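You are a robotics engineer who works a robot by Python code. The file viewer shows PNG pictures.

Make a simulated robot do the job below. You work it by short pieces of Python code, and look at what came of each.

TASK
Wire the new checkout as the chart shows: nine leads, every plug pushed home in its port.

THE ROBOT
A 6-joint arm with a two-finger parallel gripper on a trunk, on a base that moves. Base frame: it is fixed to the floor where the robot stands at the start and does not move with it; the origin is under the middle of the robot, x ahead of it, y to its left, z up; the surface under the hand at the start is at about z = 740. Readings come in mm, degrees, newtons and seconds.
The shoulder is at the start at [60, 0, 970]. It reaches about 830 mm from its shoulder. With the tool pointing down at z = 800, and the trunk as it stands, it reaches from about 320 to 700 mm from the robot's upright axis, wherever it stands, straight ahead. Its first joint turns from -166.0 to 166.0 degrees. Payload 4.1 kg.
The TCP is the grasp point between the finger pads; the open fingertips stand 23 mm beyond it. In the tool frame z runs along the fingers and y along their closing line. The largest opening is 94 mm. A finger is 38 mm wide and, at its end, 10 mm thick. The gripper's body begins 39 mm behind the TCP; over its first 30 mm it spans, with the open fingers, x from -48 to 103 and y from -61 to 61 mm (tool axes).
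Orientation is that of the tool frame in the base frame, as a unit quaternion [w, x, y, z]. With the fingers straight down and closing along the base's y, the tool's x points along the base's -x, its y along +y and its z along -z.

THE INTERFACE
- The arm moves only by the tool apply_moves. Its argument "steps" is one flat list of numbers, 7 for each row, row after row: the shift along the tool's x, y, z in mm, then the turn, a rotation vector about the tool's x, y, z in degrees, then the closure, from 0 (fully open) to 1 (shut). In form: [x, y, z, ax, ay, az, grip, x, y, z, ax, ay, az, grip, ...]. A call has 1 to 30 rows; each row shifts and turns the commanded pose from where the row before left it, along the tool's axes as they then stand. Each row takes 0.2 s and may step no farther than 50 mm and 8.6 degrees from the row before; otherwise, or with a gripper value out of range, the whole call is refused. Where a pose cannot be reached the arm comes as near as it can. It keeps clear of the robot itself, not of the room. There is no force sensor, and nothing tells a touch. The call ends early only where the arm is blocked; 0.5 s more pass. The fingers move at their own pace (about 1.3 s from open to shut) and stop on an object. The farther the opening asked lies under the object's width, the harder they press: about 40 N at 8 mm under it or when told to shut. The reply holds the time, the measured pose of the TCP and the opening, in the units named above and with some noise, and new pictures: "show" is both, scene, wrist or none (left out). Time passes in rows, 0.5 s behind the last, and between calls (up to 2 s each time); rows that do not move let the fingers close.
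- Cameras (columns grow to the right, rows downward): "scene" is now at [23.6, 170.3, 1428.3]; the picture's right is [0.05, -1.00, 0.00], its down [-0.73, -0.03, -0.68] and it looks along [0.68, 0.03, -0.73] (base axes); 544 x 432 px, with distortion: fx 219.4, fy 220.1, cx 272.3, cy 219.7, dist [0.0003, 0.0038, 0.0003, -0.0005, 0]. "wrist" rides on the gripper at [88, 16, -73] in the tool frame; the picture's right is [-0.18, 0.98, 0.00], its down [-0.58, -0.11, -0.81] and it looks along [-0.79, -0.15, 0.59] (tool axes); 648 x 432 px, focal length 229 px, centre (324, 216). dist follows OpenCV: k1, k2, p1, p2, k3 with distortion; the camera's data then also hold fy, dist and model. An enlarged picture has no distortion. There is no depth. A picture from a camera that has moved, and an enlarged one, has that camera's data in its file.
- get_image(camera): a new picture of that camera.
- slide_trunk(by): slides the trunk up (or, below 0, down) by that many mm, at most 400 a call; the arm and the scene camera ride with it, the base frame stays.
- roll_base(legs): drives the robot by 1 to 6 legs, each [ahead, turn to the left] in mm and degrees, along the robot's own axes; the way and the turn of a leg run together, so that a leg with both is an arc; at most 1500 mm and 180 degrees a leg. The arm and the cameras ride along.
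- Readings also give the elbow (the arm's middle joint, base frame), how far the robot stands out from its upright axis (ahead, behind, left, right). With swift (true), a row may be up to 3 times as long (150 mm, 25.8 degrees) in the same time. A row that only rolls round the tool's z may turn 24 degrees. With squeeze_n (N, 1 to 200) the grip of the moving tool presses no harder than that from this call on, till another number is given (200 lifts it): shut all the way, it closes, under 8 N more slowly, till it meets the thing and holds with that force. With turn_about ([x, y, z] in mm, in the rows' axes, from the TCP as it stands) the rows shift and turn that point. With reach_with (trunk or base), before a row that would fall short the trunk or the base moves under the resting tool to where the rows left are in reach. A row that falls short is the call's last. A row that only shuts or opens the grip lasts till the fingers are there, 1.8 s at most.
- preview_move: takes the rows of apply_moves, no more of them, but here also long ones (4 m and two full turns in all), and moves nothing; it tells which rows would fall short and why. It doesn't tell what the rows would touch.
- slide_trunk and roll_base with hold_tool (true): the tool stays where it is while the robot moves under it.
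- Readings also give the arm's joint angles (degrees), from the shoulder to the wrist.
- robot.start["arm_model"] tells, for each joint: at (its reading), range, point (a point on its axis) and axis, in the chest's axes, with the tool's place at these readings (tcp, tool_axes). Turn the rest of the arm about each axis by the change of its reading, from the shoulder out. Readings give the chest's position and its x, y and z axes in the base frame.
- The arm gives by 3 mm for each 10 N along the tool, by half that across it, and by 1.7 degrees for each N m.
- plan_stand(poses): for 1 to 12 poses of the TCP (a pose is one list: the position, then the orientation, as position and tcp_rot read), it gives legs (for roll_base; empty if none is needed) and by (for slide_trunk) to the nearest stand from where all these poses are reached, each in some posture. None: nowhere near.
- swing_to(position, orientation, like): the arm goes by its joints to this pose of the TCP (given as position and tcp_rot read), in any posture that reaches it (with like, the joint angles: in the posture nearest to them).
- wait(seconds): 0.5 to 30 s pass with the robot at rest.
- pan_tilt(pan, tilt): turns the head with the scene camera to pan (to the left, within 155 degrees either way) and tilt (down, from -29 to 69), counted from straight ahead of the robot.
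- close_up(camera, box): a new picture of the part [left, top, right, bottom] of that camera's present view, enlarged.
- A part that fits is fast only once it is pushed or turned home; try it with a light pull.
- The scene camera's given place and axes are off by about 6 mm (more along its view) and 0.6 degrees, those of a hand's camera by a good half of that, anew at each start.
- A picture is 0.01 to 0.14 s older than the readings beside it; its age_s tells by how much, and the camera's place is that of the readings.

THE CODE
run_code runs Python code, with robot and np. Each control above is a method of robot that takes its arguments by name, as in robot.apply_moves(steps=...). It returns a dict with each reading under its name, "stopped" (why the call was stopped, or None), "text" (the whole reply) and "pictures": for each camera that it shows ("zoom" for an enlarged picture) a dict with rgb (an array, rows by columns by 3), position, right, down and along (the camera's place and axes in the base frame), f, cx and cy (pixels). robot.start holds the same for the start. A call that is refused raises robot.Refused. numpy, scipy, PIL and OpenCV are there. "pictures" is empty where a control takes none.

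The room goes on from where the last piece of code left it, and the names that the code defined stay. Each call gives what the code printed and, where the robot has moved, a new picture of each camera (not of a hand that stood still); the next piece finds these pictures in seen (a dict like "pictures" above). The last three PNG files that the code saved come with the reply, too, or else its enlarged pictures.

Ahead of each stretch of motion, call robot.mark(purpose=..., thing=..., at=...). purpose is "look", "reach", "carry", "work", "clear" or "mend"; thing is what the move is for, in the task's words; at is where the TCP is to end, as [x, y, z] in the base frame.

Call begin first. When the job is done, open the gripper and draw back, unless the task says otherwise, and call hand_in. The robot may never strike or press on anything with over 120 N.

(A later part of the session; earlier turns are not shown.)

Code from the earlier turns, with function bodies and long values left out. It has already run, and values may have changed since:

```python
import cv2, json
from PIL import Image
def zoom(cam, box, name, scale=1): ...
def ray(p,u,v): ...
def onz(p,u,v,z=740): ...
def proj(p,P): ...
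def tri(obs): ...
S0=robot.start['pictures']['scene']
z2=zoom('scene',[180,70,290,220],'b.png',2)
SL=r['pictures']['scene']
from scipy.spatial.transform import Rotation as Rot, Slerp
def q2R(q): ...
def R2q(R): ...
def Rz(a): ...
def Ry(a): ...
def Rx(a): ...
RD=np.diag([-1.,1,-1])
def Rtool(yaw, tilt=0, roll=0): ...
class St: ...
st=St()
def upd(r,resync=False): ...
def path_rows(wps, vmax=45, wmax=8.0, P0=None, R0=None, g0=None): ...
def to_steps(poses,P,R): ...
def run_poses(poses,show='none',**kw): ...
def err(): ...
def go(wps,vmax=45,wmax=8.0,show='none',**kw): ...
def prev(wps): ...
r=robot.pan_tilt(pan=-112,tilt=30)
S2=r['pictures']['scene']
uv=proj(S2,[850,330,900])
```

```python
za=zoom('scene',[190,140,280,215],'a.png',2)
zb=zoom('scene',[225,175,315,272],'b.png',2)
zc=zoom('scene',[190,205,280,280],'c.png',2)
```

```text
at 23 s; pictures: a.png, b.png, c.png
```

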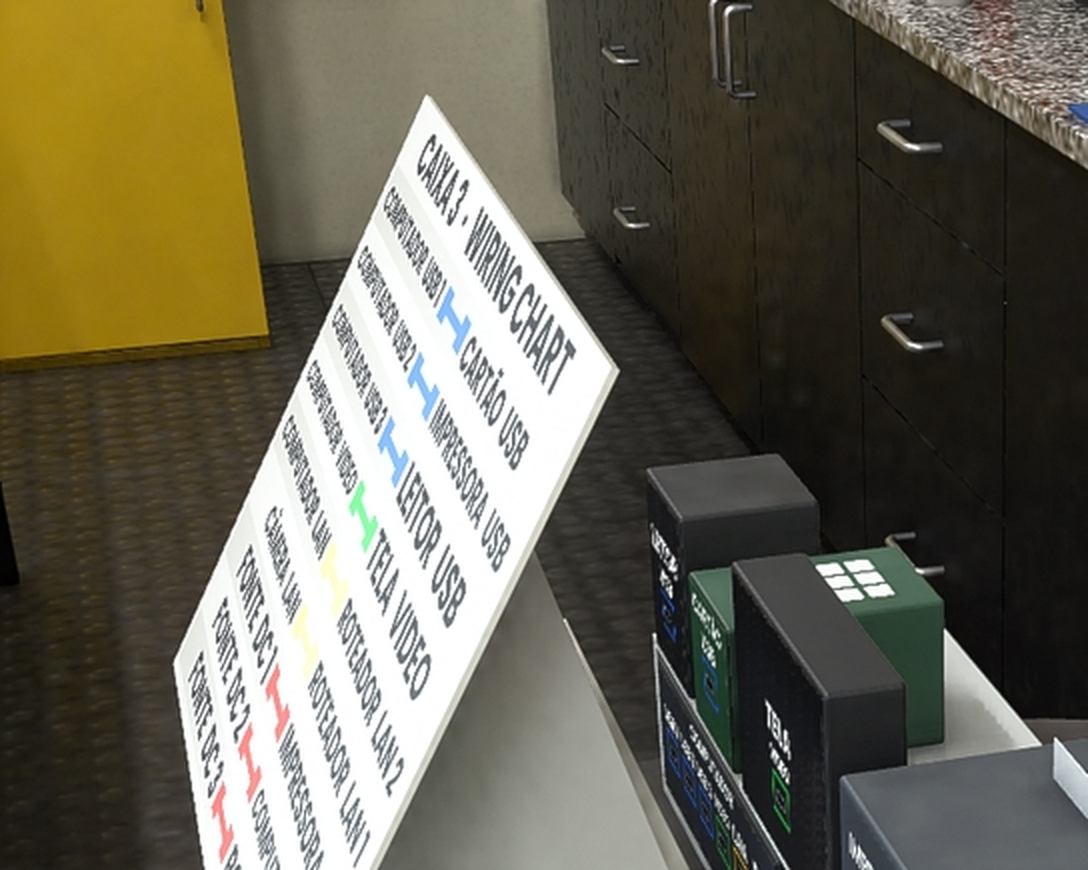

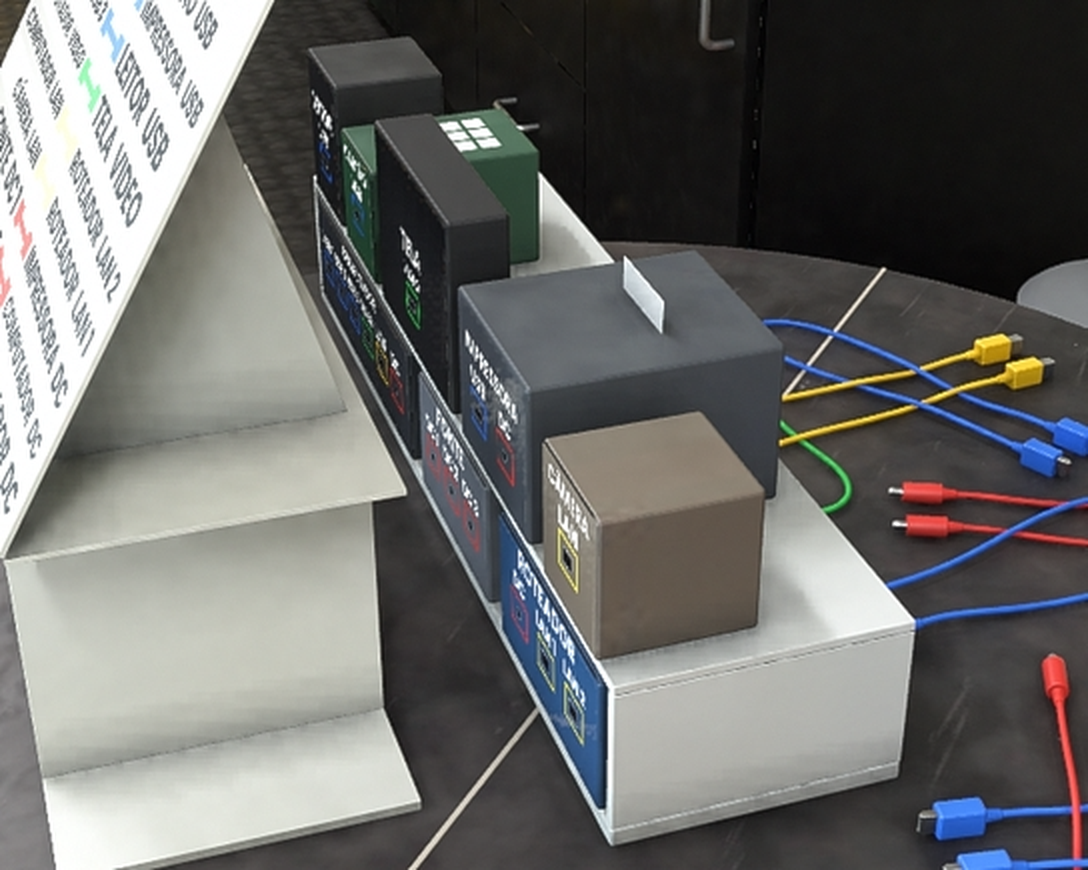

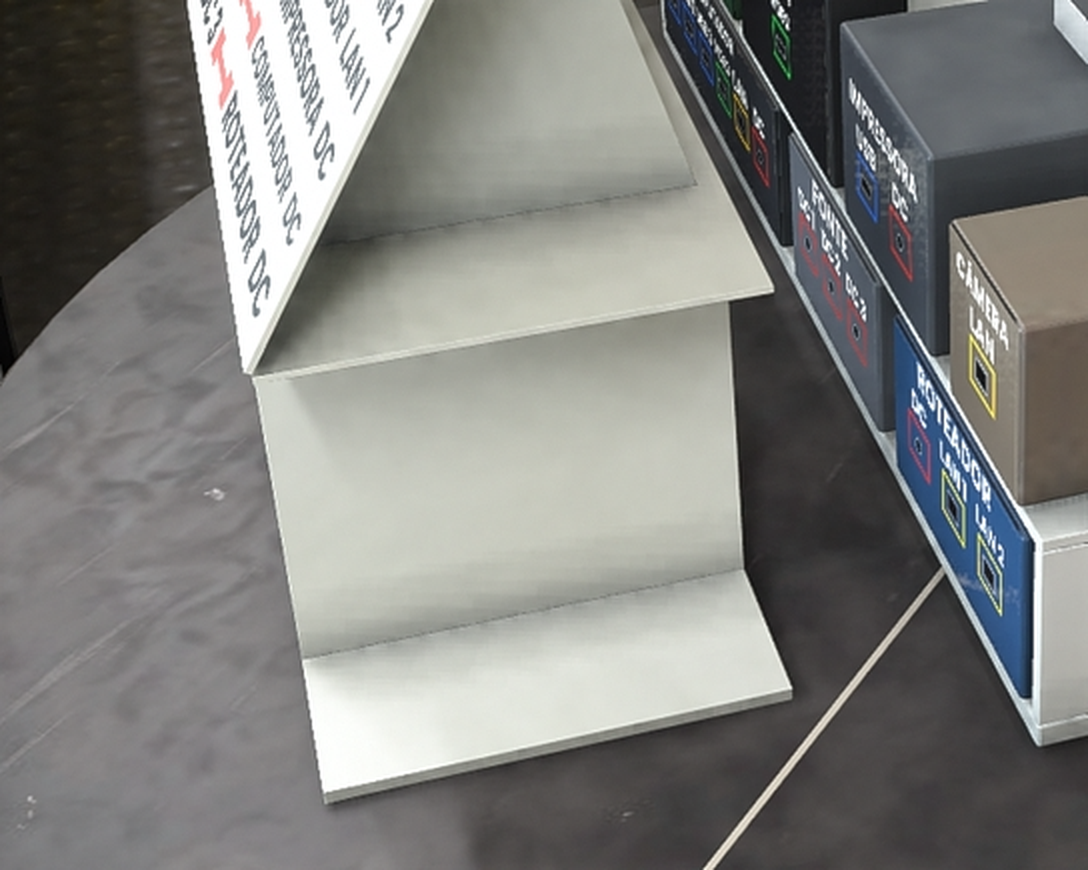

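```python
def ortho(p,x0,x1,y0,y1,z=740,res=1.0):
    xs=np.arange(x0,x1,res); ys=np.arange(y1,y0,-res)
    X,Y=np.meshgrid(xs,ys)
    uv=proj(p,np.stack([X,Y,np.full_like(X,z)],-1).reshape(-1,3)).reshape(X.shape+(2,)).astype(np.float32)
    return cv2.remap(p['rgb'],uv[...,0]-0.5,uv[...,1]-0.5,cv2.INTER_CUBIC)
def grid(im,x0,y1,res=1.0,step=100):
    im=im.copy(); H,W=im.shape[:2]
    for x in range(int(np.ceil(x0/step))*step,int(x0+W*res),step):
        u=int((x-x0)/res); cv2.line(im,(u,0),(u,H),(0,255,255),1); cv2.putText(im,str(x),(u+2,12),0,0.4,(255,255,255),1)
    for y in range(int(y1//step)*step,int(y1-H*res),-step):
        v=int((y1-y)/res); cv2.line(im,(0,v),(W,v),(0,255,255),1); cv2.putText(im,str(y),(2,v-2),0,0.4,(255,255,255),1)
    return im
zt=zoom('scene',[170,140,400,330],'c.png',2)
Image.fromarray(grid(ortho(zt,250,1350,-400,750),250,750)).save('a.png')
Image.fromarray(grid(ortho(S0,250,1350,-400,750),250,750)).save('b.png')
# triangulate: start-zoom z2 (scene at start) and za/zb/zc
def T(*o): 
    P,res=tri([(p,u/2,v/2) for p,u,v in o]); return P,res
print('top near',T((z2,392,187),(za,617,371)))
print('top far',T((z2,562,0),(za,428,95)))
print('board low near',T((z2,250,612),(zc,248,371)))
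print('shelf near r',T((z2,541,638),(zc,773,293)))
print('base near l',T((z2,328,836),(zc,326,803)))
print('base near r',T((z2,573,855),(zc,791,697)))
print('wall foot l',T((z2,361,760),(zc,303,658)))
print('wall foot r',T((z2,595,777),(zc,746,569)))
print('shelf far r',T((z2,653,343),(za,566,619)))
print('rack top near l',T((z2,669,826),(zb,612,695)))
print('rack top near r',T((z2,923,843),(zb,915,629)))
print('cam top',T((z2,664,700),(zb,602,522)))
print('leitor top far',T((z2,767,253),(zb,309,49)))
print('tela top near',T((z2,717,425),(zb,451,226)))
print('base far r',onz(z2,665/2,543/2,745),'rack foot',onz(zb,612/2,843/2),onz(zb,898/2,777/2),onz(zb,321/2,293/2,745))
print('leg', onz(S2,221,351,0))
```

```text
top near (array([ 677.3,  378.6, 1200.2]), array([1.1, 1.1]))
top far (array([1063.5,  355.8, 1198.8]), array([7.7, 7.7]))
board low near (array([687.2, 528.3, 941.7]), array([0.3, 0.3]))
shelf near r (array([673.7, 338.8, 936.6]), array([0.6, 0.6]))
base near l (array([683.8, 527.4, 739.6]), array([0., 0.]))
base near r (array([672.5, 339.6, 739.5]), array([0.2, 0.2]))
wall foot l (array([763.3, 521.5, 746.5]), array([1., 1.]))
wall foot r (array([751.3, 333.1, 745.7]), array([0.2, 0.2]))
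shelf far r (array([1086. ,  310.2,  939.7]), array([0.8, 0.8]))
rack top near l (array([609.8, 256.8, 836.4]), array([0.3, 0.3]))
rack top near r (array([596.4,  92. , 840.4]), array([1.4, 1.4]))
cam top (array([625.3, 256.5, 929.6]), array([0.2, 0.2]))
leitor top far (array([1248.2,  220. ,  952.1]), array([0.7, 0.7]))
tela top near (array([881.2, 240.6, 973.1]), array([0.8, 0.8]))
base far r [1082.8  310.2  745. ] rack foot [607.8 256.3 740. ] [595.6  92.1 740. ] [1264.8  219.4  745. ]
leg [779.8 573.1   0. ]
at 23 s; pictures: c.png, a.png, b.png
```

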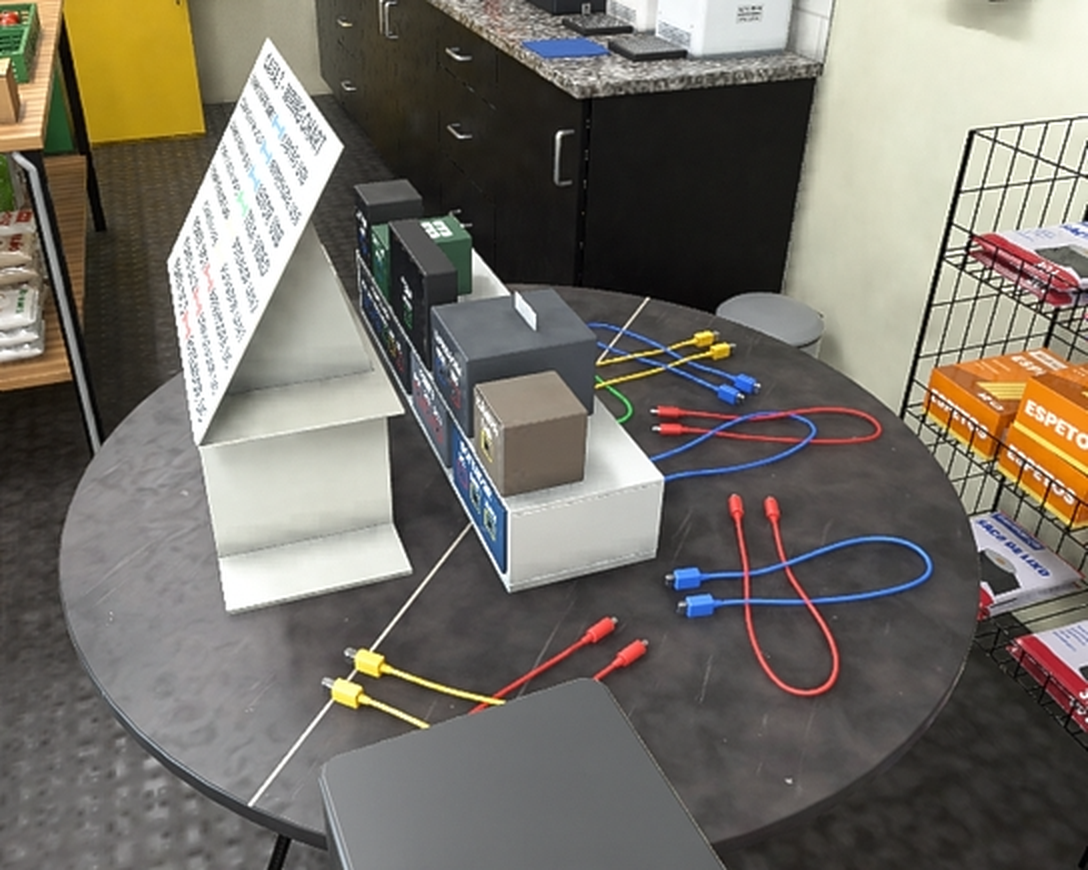

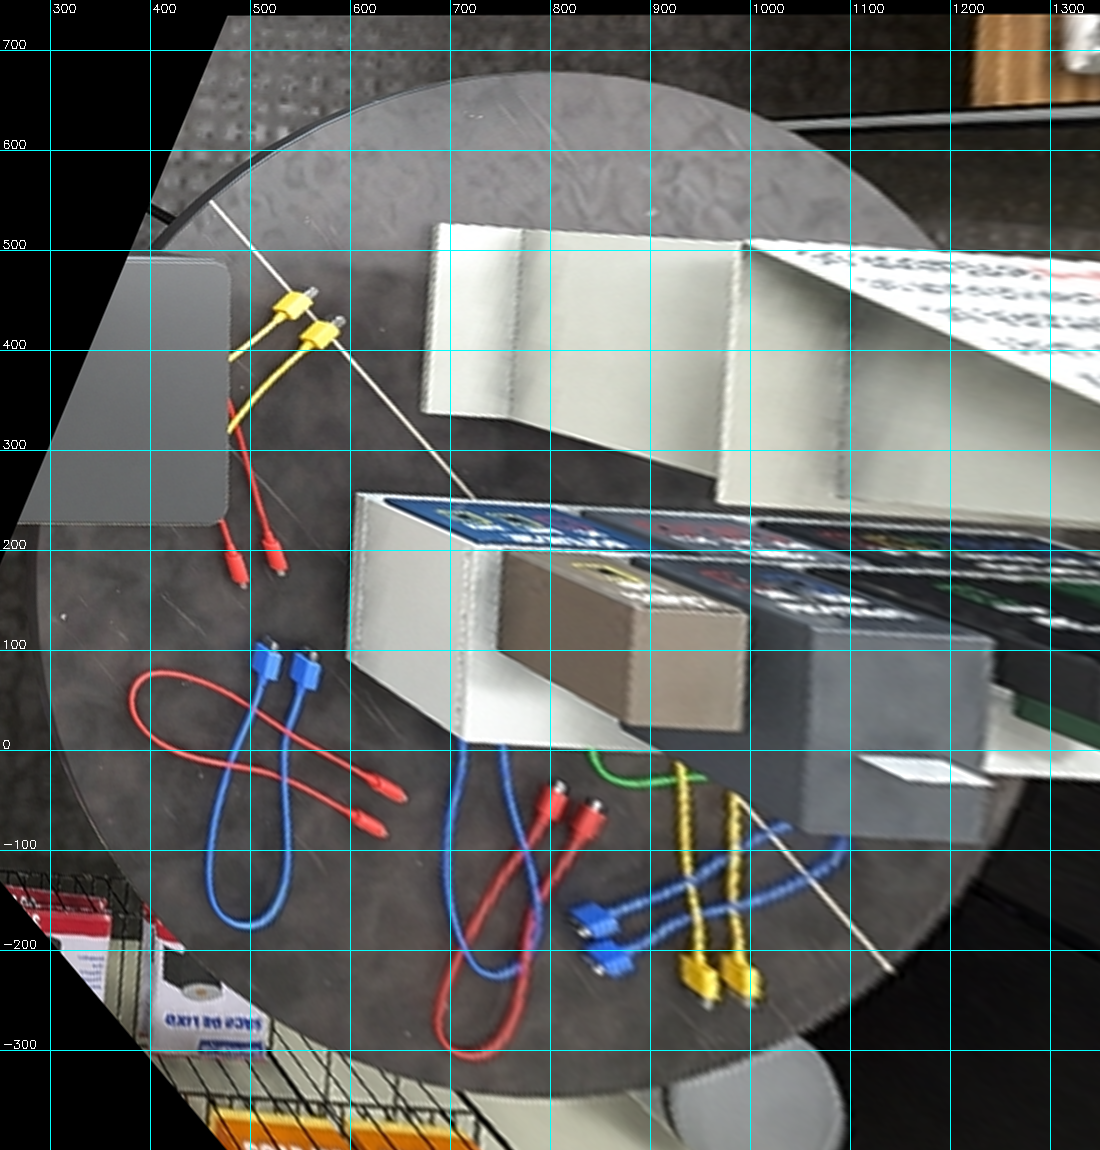

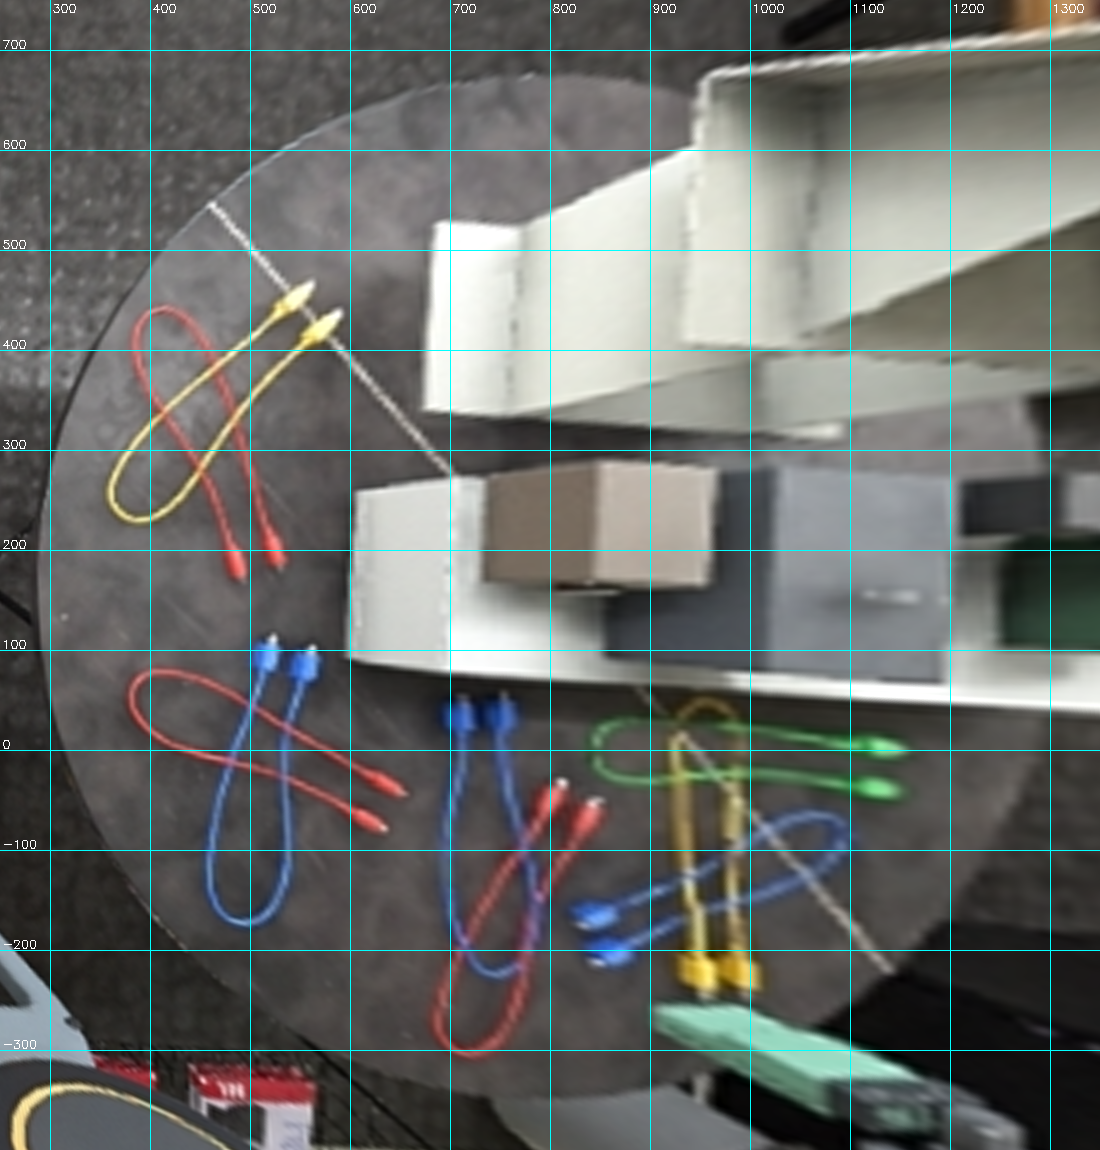

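```python
AM=robot.start['arm_model']
JI=[0,1,3,4,5,6]
q_at=np.array(AM['at'])[JI]; q_rng=np.array(AM['range'])[JI]
pts_=np.array(AM['point'])[JI]; axs_=np.array(AM['axis'])[JI]; axs_/=np.linalg.norm(axs_,axis=1)[:,None]
tcp0=np.array(AM['tcp']); R0_=np.array(AM['tool_axes']).T
def fk(q,full=False):
    R=np.eye(3); t=np.zeros(3); P=[];A=[]
    for i in range(6):
        P.append(R@pts_[i]+t); A.append(R@axs_[i])
        Ri=Rot.from_rotvec(axs_[i]*np.radians(q[i]-q_at[i])).as_matrix()
        t=R@(pts_[i]-Ri@pts_[i])+t; R=R@Ri
    if full: return R@tcp0+t,R@R0_,np.array(P),np.array(A)
    return R@tcp0+t,R@R0_
def ik(P,R,q0,it=60):
    q=np.array(q0,float)
    for k in range(it):
        p,Rr,Ps,As=fk(q,True)
        e=np.r_[P-p,200*Rot.from_matrix(R@Rr.T).as_rotvec()]
        if np.linalg.norm(e)<0.2: break
        J=np.r_[np.cross(As,p-Ps).T,200*As.T]
        dq=np.degrees(np.linalg.solve(J.T@J+25*np.eye(6),J.T@e))
        m=np.abs(dq).max()
        if m>15: dq*=15/m
        q=q+dq; q[2]=max(q[2],0)
    return q,np.linalg.norm(e)
def curq(): return np.array(st.last['joint angles'])[JI]
def ikw(P,R,base,cz,q0=None):
    x,y,h=base; Rb=Rz(h); Pl=Rb.T@(np.array(P,float)-[x,y,cz]); Rl=Rb.T@R
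    if q0 is None:
        w=Pl-177*Rl[:,2]; a=-np.degrees(np.arctan2(w[1],w[0]-60))
        yaw=np.degrees(np.arctan2(-Rl[1,0],-Rl[0,0]))
        q0=[a,30,70,0,80,(-yaw-a+180)%360-180]
    q,e=ik(Pl,Rl,q0)
    mar=np.min(np.minimum(q-q_rng[:,0],q_rng[:,1]-q))
    return q,e,mar
print(fk(curq())[0], st.mP, st.last['chest position'])
b=st.last['robot x, y, heading']
def loc(P,R):
    b=st.last['robot x, y, heading']
    return Rz(b[2])@np.array([P[0],P[1],0.])+[b[0],b[1],P[2]], Rz(b[2])@R
for side in (1,-1):
  for dx in (-350,-200,0,200):
    P,R=loc([dx,side*580,800],Rtool(side*90,30))
    print(side,dx,robot.plan_stand(poses=[list(map(float,P))+R2q(R)])['text'].replace('\n',' | ')[:200], ikw(P,R,b,968))
```

```text
[377.  -67.5 194.5] [  51.3 1046.2 1162.1] [-18.6, 670.6, 969.1]
1 -350 legs: [[-300.0, 0.0]] | by: 0.0 (array([-129.8,   72.9,   35.5,  -24.6,   50.4,   52.1]), np.float64(0.07398819510525768), np.float64(33.52978171503058))
1 -200 legs: [[-150.0, 0.0]] | by: 0.0 (array([-117.9,   52. ,   76. ,  -29.6,   28.2,   51.2]), np.float64(0.0012755411707378633), np.float64(46.110018504623156))
1 0 legs: [] | by: 0.0 (array([-97. ,  42.5,  94.1, -14.6,  13.9,  20.2]), np.float64(0.07783442593098157), np.float64(52.85074462793216))
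1 200 legs: [] | by: 0.0 (array([-74.1,  44.8,  89.8,  26.1,  18.1, -38.8]), np.float64(0.031073269730444733), np.float64(57.23004925752744))
-1 -350 legs: [[0.0, 26.6], [-167.7, 0.0], [0.0, -26.6]] | by: 0.0 (array([129.8,  72.8,  35.6,  24.6,  50.3, -52.1]), np.float64(0.07275161586116134), np.float64(33.60312678784607))
-1 -200 legs: [[0.0, -90.0], [75.0, 0.0], [0.0, 90.0]] | by: 0.0 (array([117.9,  52. ,  76. ,  29.6,  28.2, -51.2]), np.float64(0.0012794643104636386), np.float64(46.136094451303904))
-1 0 legs: [] | by: 0.0 (array([ 96.9,  42.5,  94.2,  14.5,  13.9, -20.1]), np.float64(0.07731070126228312), np.float64(52.84752319792443))
-1 200 legs: [] | by: 0.0 (array([ 74.1,  44.8,  89.8, -26.1,  18.1,  38.9]), np.float64(0.03091877584719013), np.float64(57.238386878321066))
at 23 s; pictures: scene, wrist
```

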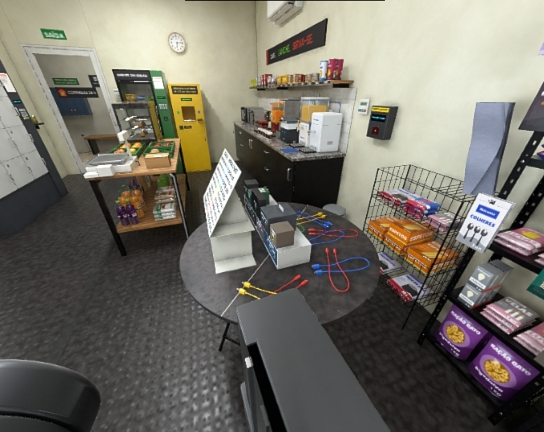

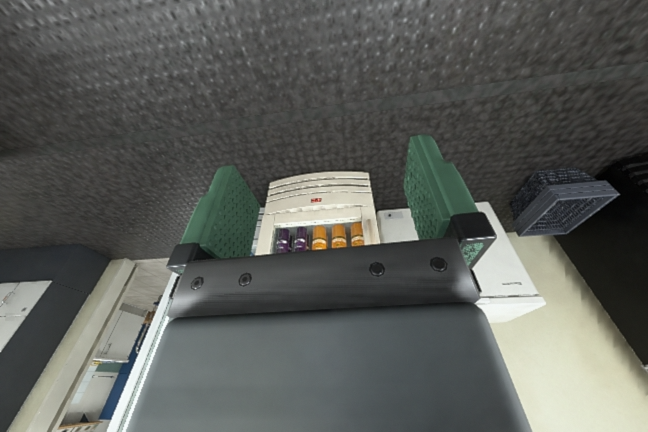

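```python
for k,(u,v) in {'fl':(428,277),'fr':(578,288),'crate':(350,303),'fridgeL':(583,337)}.items(): print(k,onz(SL,u/2,v/2,0))
for z in (800,850,900): print(z,[onz(SL,u/2,v/2,z) for u,v in [(393,112),(590,115),(420,88),(593,92)]])
# table circle
E=np.array([onz(zt,u/2,v/2)[:2] for u,v in [(60,570),(100,455),(130,697),(250,803),(975,600),(900,420),(650,295),(870,775),(800,345)]])
A=np.c_[2*E,np.ones(len(E))]; s=np.linalg.lstsq(A,(E**2).sum(1),rcond=None)[0]; TC=s[:2]; TR=np.sqrt(s[2]+TC@TC); print(TC,TR,np.linalg.norm(E-TC,axis=1))
def orbit(phi,rad=745,d=90): return (TC[0]+rad*np.cos(np.radians(phi)),TC[1]+rad*np.sin(np.radians(phi)),phi+d)
YAW=-3.7
zb_=Rz(YAW)@np.array([0,0.5,-0.866])
for sx in (1,-1):
    x_=Rz(YAW)@np.array([sx,0,0.]); Rg=np.c_[x_,np.cross(zb_,x_),zb_]
    for phi in (60,75,90,105,120,135):
        for d in (90,135,180):
            out=[]
            for P in ([882,378,1178]-70*zb_,[882,378,1178],[882,378,1228]):
                q,e,m=ikw(P,Rg,orbit(phi,d=d),1155); out.append((round(e),round(m)))
            print(sx,phi,d,out,q)
zl=zoom('scene',[170,280,330,400],'a.png',2)
```

```text
fl [-994.9 2662.7    0. ]
fr [ -74.8 2620.1    0. ]
crate [-1366.5  2349.      0. ]
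fridgeL [ -30.6 2151.1    0. ]
800 [array([-1033.9,  2783.2,   800. ]), array([ -70.8, 2822.5,  800. ]), array([-1025.2,  3245.4,   800. ]), array([ -63.3, 3249.6,  800. ])]
850 [array([-956.4, 2580. ,  850. ]), array([ -70.5, 2616.1,  850. ]), array([-948.4, 3005.1,  850. ]), array([ -63.6, 3009. ,  850. ])]
900 [array([-879. , 2376.7,  900. ]), array([ -70.2, 2409.7,  900. ]), array([-871.6, 2764.8,  900. ]), array([ -63.9, 2768.3,  900. ])]
[804.5 159.3] 513.9654667988494 [518.5 511.  505.6 518.3 510.1 506.6 517.6 520.5 517.4]
1 60 90 [(25, -17), (0, 3), (0, -6)] [-95.5  50.9  35.5 -12.  121.4  65.4]
1 60 135 [(0, -5), (0, 11), (0, 4)] [-49.1  36.9  59.5 -11.7 111.3  66.2]
1 60 180 [(0, 0), (0, 15), (0, 7)] [  0.3  32.4  66.8 -13.6 107.7  62.3]
1 75 90 [(35, -19), (0, -1), (0, -13)] [-99.   56.2  25.9  -1.4 127.9  87.2]
1 75 135 [(0, -11), (0, 8), (0, 0)] [-53.   39.1  56.   -1.8 114.9  86.3]
1 75 180 [(0, -4), (0, 11), (0, 4)] [ -3.8  33.7  64.7  -4.  111.3  82. ]
1 90 90 [(52, -18), (0, -12), (18, -17)] [-102.1   63.9   12.    10.3  132.2  110.7]
1 90 135 [(12, -18), (0, 6), (0, -3)] [-56.3  44.9  46.    8.4 118.  107. ]
1 90 180 [(0, -9), (0, 9), (0, 1)] [ -7.4  37.9  57.8   6.  113.7 102. ]
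1 105 90 [(76, -13), (31, -9), (46, -13)] [-104.3   65.7   10.    18.5  127.7  130.6]
1 105 135 [(35, -15), (0, 2), (0, -13)] [-58.7  62.6  13.7  19.9 127.9 131.4]
1 105 180 [(10, -19), (0, 8), (0, -1)] [-10.1  46.1  44.   15.5 115.9 122.4]
1 120 90 [(103, -6), (64, -2), (78, -5)] [-105.6   66.5   10.    23.3  120.   147.1]
1 120 135 [(62, -8), (22, -3), (37, -7)] [-60.1  65.5  10.   25.  121.9 148.4]
1 120 180 [(38, -10), (0, 3), (12, -9)] [-11.8  64.8  10.   25.2 124.4 146.2]
1 135 90 [(130, 3), (99, 7), (113, 4)] [-105.9   67.3   10.    25.4  111.3  161.4]
1 135 135 [(89, 0), (57, 5), (71, 2)] [-60.6  66.4  10.   27.1 113.3 162.4]
1 135 180 [(66, -2), (32, 2), (46, -1)] [-12.5  65.8  10.   27.6 115.8 160.3]
-1 60 90 [(25, -17), (0, 3), (0, -6)] [ -95.5   50.8   35.6  -12.   121.4 -114.6]
-1 60 135 [(0, -5), (0, 11), (0, 4)] [ -49.1   36.9   59.5  -11.7  111.3 -113.8]
-1 60 180 [(0, 0), (0, 15), (0, 7)] [   0.3   32.4   66.8  -13.6  107.6 -117.7]
-1 75 90 [(35, -19), (0, -1), (0, -13)] [-99.1  56.1  26.   -1.4 127.9 -92.8]
-1 75 135 [(0, -11), (0, 8), (0, 0)] [-53.   39.   56.   -1.8 114.9 -93.7]
-1 75 180 [(0, -4), (0, 11), (0, 4)] [ -3.8  33.6  64.8  -4.  111.3 -98. ]
-1 90 90 [(52, -18), (0, -11), (18, -17)] [-102.1   63.9   12.    10.3  132.1  -69.3]
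-1 90 135 [(12, -18), (0, 6), (0, -3)] [-56.3  44.9  46.    8.4 118.  -73. ]
-1 90 180 [(0, -9), (0, 9), (0, 1)] [ -7.4  37.9  57.8   6.  113.7 -78. ]
-1 105 90 [(76, -13), (31, -9), (46, -13)] [-104.3   65.7   10.    18.5  127.7  -49.4]
-1 105 135 [(35, -15), (0, 2), (0, -12)] [-58.7  62.   14.9  19.7 127.4 -48.9]
-1 105 180 [(10, -19), (0, 8), (0, -1)] [-10.1  46.   44.1  15.5 115.9 -57.6]
-1 120 90 [(103, -6), (64, -2), (78, -5)] [-105.6   66.5   10.    23.3  120.   -32.9]
-1 120 135 [(62, -8), (22, -3), (36, -7)] [-60.1  65.5  10.   25.  121.9 -31.6]
-1 120 180 [(38, -10), (0, 3), (12, -9)] [-11.8  64.8  10.   25.2 124.4 -33.8]
-1 135 90 [(130, 3), (99, 7), (113, 4)] [-106.    67.3   10.    25.4  111.3  -18.6]
-1 135 135 [(89, 0), (57, 5), (71, 2)] [-60.6  66.4  10.   27.1 113.3 -17.6]
-1 135 180 [(66, -2), (32, 2), (46, -1)] [-12.5  65.8  10.   27.6 115.8 -19.6]
at 23 s; pictures: a.png
```

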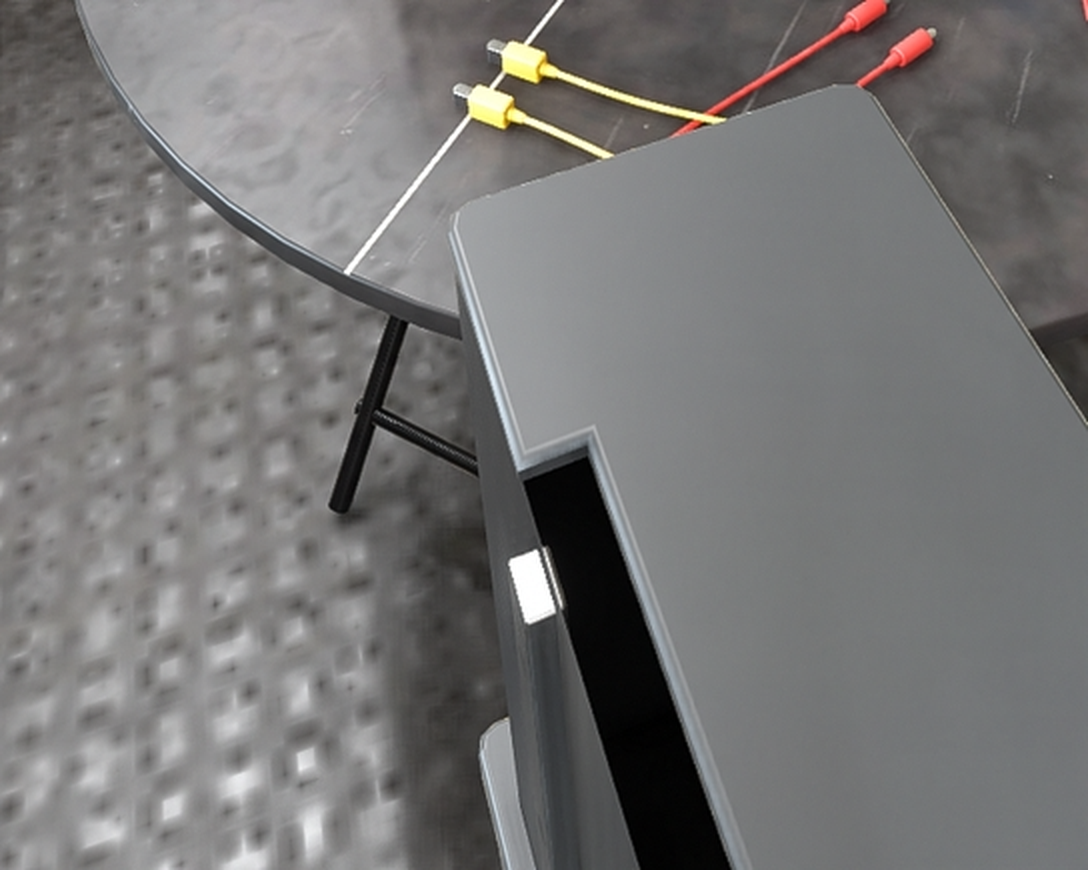

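```python
TC=np.array([797,165.]); TR=512
x_=Rz(YAW)@np.array([-1,0,0.]); Rg=np.c_[x_,np.cross(zb_,x_),zb_]
for phi in (35,45,55,65):
    for rad in (730,):
        for d in (160,180):
            out=[]
            for P in ([882,378,1178]-70*zb_,[882,378,1178],[882,378,1198],[890,520,1240],[890,520,1300]):
                q,e,m=ikw(P,Rg,orbit(phi,rad,d=d),1158); out.append((round(e),round(m)))
            print(phi,d,np.array(orbit(phi,rad,d)),out,q)
```

```text
35 160 [1395.   583.7  195. ] [(0, 11), (0, 24), (0, 21), (0, 17), (0, 12)] [  -1.8   18.7   75.6  -28.1   96.3 -160. ]
35 180 [1395.   583.7  215. ] [(0, 13), (0, 25), (0, 22), (0, 14), (0, 10)] [  20.7   19.4   74.6  -28.5   95.4 -162.4]
45 160 [1313.2  681.2  205. ] [(0, 7), (0, 20), (0, 18), (0, 24), (0, 15)] [  -5.9   11.5   85.2  -24.7  100.4 -146.2]
45 180 [1313.2  681.2  225. ] [(0, 9), (0, 21), (0, 19), (0, 25), (0, 16)] [  16.8   11.9   84.8  -25.5   99.4 -148.8]
55 160 [1215.7  763.   215. ] [(0, 3), (0, 17), (0, 14), (0, 19), (0, 10)] [ -11.4    6.4   91.5  -19.4  105.1 -131.1]
55 180 [1215.7  763.   235. ] [(0, 5), (0, 18), (0, 15), (0, 20), (0, 11)] [  11.5    6.4   91.5  -20.5  104.1 -133.9]
65 160 [1105.5  826.6  225. ] [(0, 0), (0, 15), (0, 12), (0, 16), (0, 6)] [ -18.1    3.8   94.7  -12.   109.1 -114.3]
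65 180 [1105.5  826.6  245. ] [(0, 1), (0, 15), (0, 12), (0, 16), (0, 7)] [   4.9    3.3   95.2  -13.5  108.4 -117.4]
at 23 s; pictures: none, as the robot has not moved
```

```python
def sim_legs(b,legs):
    x,y,h=b
    for s,t in legs:
        a=np.radians(h); tt=np.radians(t)
        if abs(t)<1e-6: x+=s*np.cos(a); y+=s*np.sin(a)
        else:
            R=s/tt; x+=R*(np.sin(a+tt)-np.sin(a)); y+=-R*(np.cos(a+tt)-np.cos(a))
        h+=t
    return np.array([x,y,h])
def base(): return np.array(st.last['robot x, y, heading'],float)
def cz(): return st.last['chest position'][2]
legs=[[785,-89.4],[510,0],[571,-125]]
print(sim_legs(base(),legs))
robot.mark(purpose='reach', thing='the chart stand that blocks the ports', at=[940,490,1350])
r=robot.slide_trunk(by=188); upd(r,True)
r=robot.roll_base(legs=legs); upd(r,True); print(r['text'])
r=robot.pan_tilt(pan=-12,tilt=55); upd(r,True)
S3=r['pictures']['scene']
def zoomat(cam,p,P,half,name,scale=2,asp=None):
    uv=proj(p,P); H,W=p['rgb'].shape[:2]; hh=half*H/W
    u=min(max(uv[0],half),W-half); v=min(max(uv[1],hh),H-hh)
    return zoom(cam,[int(round(u-half)),int(round(v-hh)),int(round(u+half)),int(round(v+hh))],name,scale)
z3a=zoomat('scene',S3,[880,430,1050],110,'a.png')
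```

```text
[1210.5  757.9 -125. ]
time: 38.2
position: [999.1, 509.2, 1349.9]
tcp_rot: [-0.002, 0.875, 0.485, -0.001]
finger_gap: 94.0
joint angles: [12.0, -8.4, 0.0, 94.7, -0.2, 93.7, -11.4]
elbow: [1229.6, 755.0, 1471.6]
trunk travel left (down, up): [-586.0, 4.0]
robot x, y, heading: [1250.4, 795.1, -121.0]
stands out: [426.0, 256.0, 268.0, 268.0]
chest position: [1252.6, 796.6, 1156.0]
chest axes: [[-0.5199, -0.8542, -0.0004], [0.8542, -0.5199, 0.0], [-0.0002, -0.0003, 1.0]]
head pan, tilt: [-112.0, 30.0]
cut short: leg 1, 3
at 40 s; pictures: scene, wrist, a.png
```

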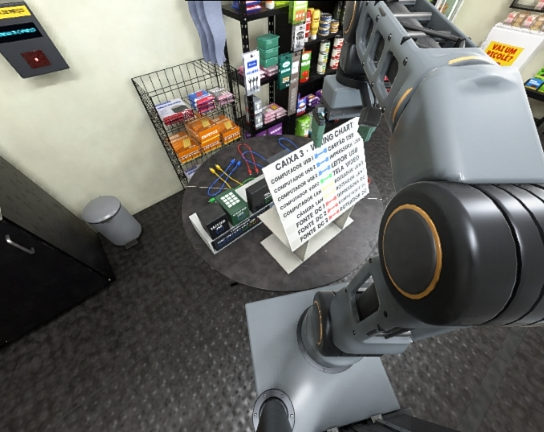

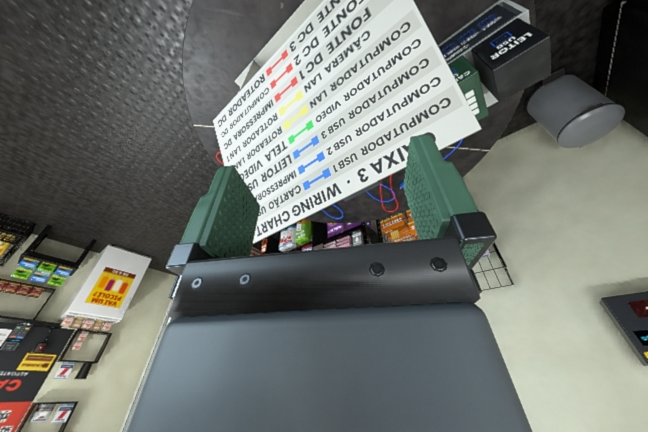

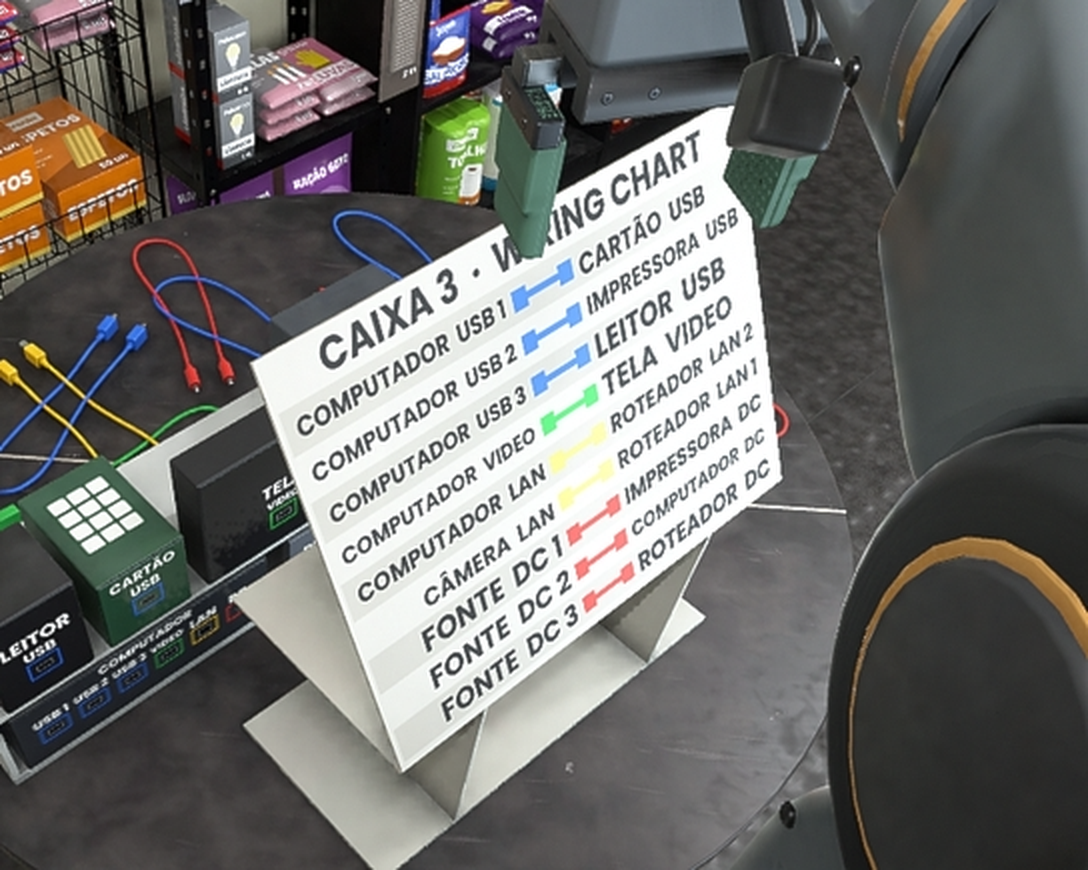

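```python
W3=r['pictures'].get('wrist') or seen['wrist']
W3=seen['wrist']
print('top far',T((z3a,252,362),(za,427,96)))
print('top near',T((z3a,727,107),(za,615,371),(z2,392,187)))
print('low far',T((z3a,403,771),(za,174,661)))
print('low near',T((z3a,782,479),(zc,247,371),(z2,250,612)))
print('base far r',T((z3a,243,723),(z2,665,543)))
print('base near l',T((z3a,705,618),(zc,326,798),(z2,328,832)))
print('top far w',tri([(z3a,126,181),(W3,482,126)]))
print(base(),cz())
for P in ([882,378,1178]-70*zb_,[882,378,1178],[882,378,1198],[890,520,1240],[890,520,1300]):
    print(ikw(P,Rg,base(),cz()))
x2=Rz(YAW)@np.array([1,0,0.]); Rg2=np.c_[x2,np.cross(zb_,x2),zb_]
print(ikw([882,378,1178],Rg2,base(),cz()))
```

```text
top far (array([1084.6,  355.8, 1199.3]), array([3.7, 3.7]))
top near (array([ 678.9,  382.7, 1197.8]), array([7.9, 4.1, 4.4]))
low far (array([1097.3,  505.8,  944. ]), array([5., 5.]))
low near (array([684.5, 532.3, 943. ]), array([8.3, 3.6, 4.9]))
base far r (array([1083.9,  314.3,  742.2]), array([4.1, 4.1]))
base near l (array([683.7, 530.8, 742.3]), array([7.5, 3.7, 4. ]))
top far w (array([1089.4,  363.8, 1204.3]), array([0.9, 0.9]))
[1250.5  795.1 -121. ] 1156.0
(array([   4.2,   51.6,   32.6,  -17.7,  120.8, -127.3]), np.float64(0.1248759378110285), np.float64(-5.801132901703468))
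(array([   6.1,   41. ,   61.3,  -16.4,  102.9, -123.5]), np.float64(0.014357979301939857), np.float64(12.101624279434091))
(array([   6.1,   40.6,   58.6,  -16.6,  105.9, -124.4]), np.float64(0.03564796058574695), np.float64(9.1106310732972))
(array([  16.1,   16.5,   88.5,  -20.3,   97.3, -132. ]), np.float64(0.0028441341581279577), np.float64(17.657115274616217))
(array([  16.1,   15.7,   79.4,  -21. ,  106.6, -135.6]), np.float64(0.04375879998907783), np.float64(8.37838540082636))
(array([  6.1,  41.1,  61.2, -16.4, 102.9,  56.5]), np.float64(0.014331332515594526), np.float64(12.092621281681517))
at 40 s; pictures: none, as the robot has not moved
```

```python
def Rchart(t):
    z=Rz(YAW)@np.array([0,np.sin(np.radians(t)),-np.cos(np.radians(t))]); x=Rz(YAW)@np.array([1.,0,0]); return np.c_[x,np.cross(z,x),z]
def check(wps,b=None,c=None,q0=None,verbose=True):
    b=base() if b is None else b; c=cz() if c is None else c; q=curq() if q0 is None else q0
    worst=99; we=0; jump=0; j5=99
    for P,R,g in path_rows(wps):
        q1,e,m=ikw(P,R,b,c,q); jump=max(jump,np.abs(q1-q).max()); q=q1; worst=min(worst,m); we=max(we,e); j5=min(j5,abs(q[4]))
    if verbose: print('margin %.0f err %.1f maxjump %.0f minJ5 %.0f'%(worst,we,jump,j5),q)
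    return worst,we,jump
Gc=np.array([882.8,381,1178.])
wps=[([890,385,1262],Rchart(12),0.1),([883,372,1215],Rchart(20),0.1),(Gc,Rchart(30),0.1,25)]
check(wps)
robot.mark(purpose='reach', thing='the chart stand that blocks the ports', at=list(Gc))
r=go(wps,show='both')
```

```text
margin 13 err 0.0 maxjump 9 minJ5 91 [  6.2  40.4  62.4 -16.4 102.4  56.5]
t 43.2 pos [884.1, 381.7, 1180.3] err [1.3 0.7 2.3] [-0.1 -0.2  0.3] gap 85.0 J [5.9, 40.7, 0.0, 61.5, -16.5, 102.8, 56.0]
at 43 s; pictures: scene, wrist
```

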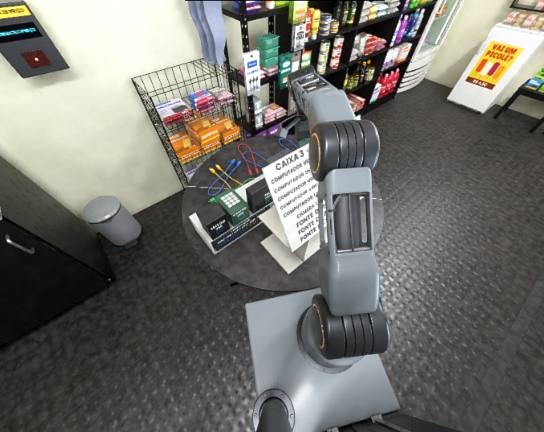

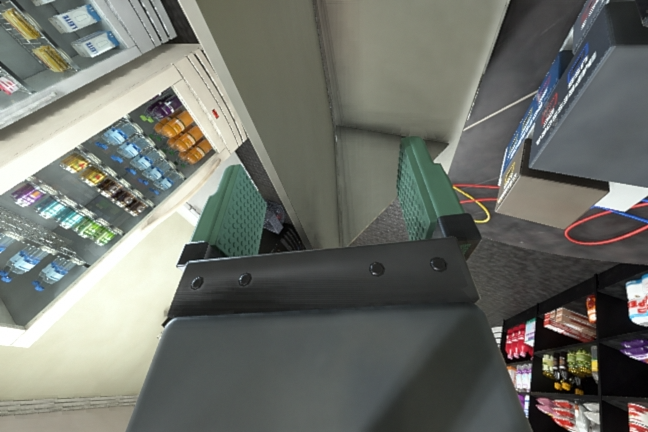

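```python
W=r['pictures']['wrist']; W4=W
def tray(p,u,v,P=None,R=None):
    P=st.mP if P is None else P; R=st.mR if R is None else R
    o,d=ray(p,u,v); return R.T@(o-P),R.T@d
def ontz(p,u,v,z):
    o,d=tray(p,u,v); return o+d*(z-o[2])/d[2]
for z in (-20,-25):
    print([ontz(W,u,v,z) for u,v in [(171,0),(187,0),(238,110),(250,112),(305,247),(311,247)]])
z=zoom('wrist',[150,0,500,260],'a.png',2)
```

```text
[array([ 83.3, -10. , -20. ]), array([ 82.8,  -7.3, -20. ]), array([ 63.4,  -8.1, -20. ]), array([ 62.4,  -5.5, -20. ]), array([ -4.8,  -9.3, -20. ]), array([ -5.4,  -6.5, -20. ])]
[array([ 83.7,  -7.4, -25. ]), array([ 83.3,  -5. , -25. ]), array([ 65.7,  -5.7, -25. ]), array([ 64.9,  -3.4, -25. ]), array([  4.1,  -6.8, -25. ]), array([  3.6,  -4.2, -25. ])]
at 43 s; pictures: a.png
```

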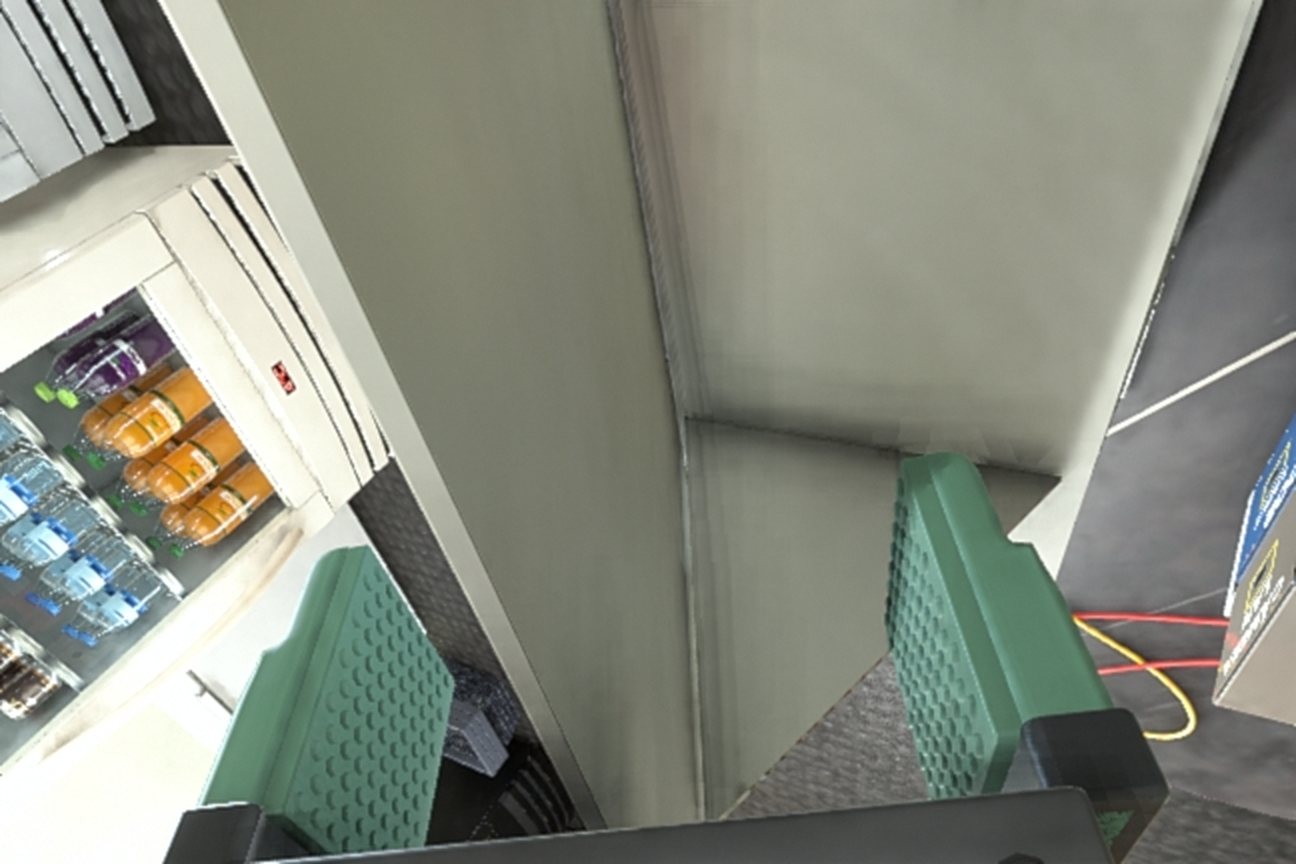

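```python
print([ontz(z,u/2,v/2,275) for u,v in [(612,0),(685,420),(705,815)]])
zbefore=zoomat('scene',r['pictures']['scene'],[1090,420,745],46,'a.png')
P=st.P+st.R@np.array([0,-5.5,0])
r=go([(P,None,0.6)])
r=go([(P,None,1.0)],squeeze_n=25)
robot.mark(purpose='carry', thing='the chart stand that blocks the ports', at=list(P+[0,0,7]))
r=go([(P+[0,0,7],None,1.0,2.5)],show='both')
zafter=zoomat('scene',r['pictures']['scene'],[1090,420,745],46,'b.png')
```

```text
[array([ 27.2,  -5.1, 275. ]), array([-132.3,   -2.9,  275. ]), array([-539.9,  -41.9,  275. ])]
t 44.2 pos [884.5, 385.6, 1182.2] err [ 1.4 -0.2  1.5] [-0.1 -0.2  0.3] gap 37.6 J [6.1, 39.7, 0.0, 62.8, -16.5, 102.6, 55.8]
t 45.8 pos [884.5, 385.8, 1182.0] err [1.4 0.  1.2] [0.1 0.1 0.2] gap 2.9 J [6.1, 39.7, 0.0, 62.8, -16.6, 102.6, 56.2]
t 46.9 pos [883.0, 386.2, 1188.7] err [-0.1  0.4  1. ] [-0.3  0.   0. ] gap 2.9 J [6.3, 39.3, 0.0, 62.2, -16.5, 103.1, 55.8]
at 47 s; pictures: scene, wrist, a.png, b.png
```

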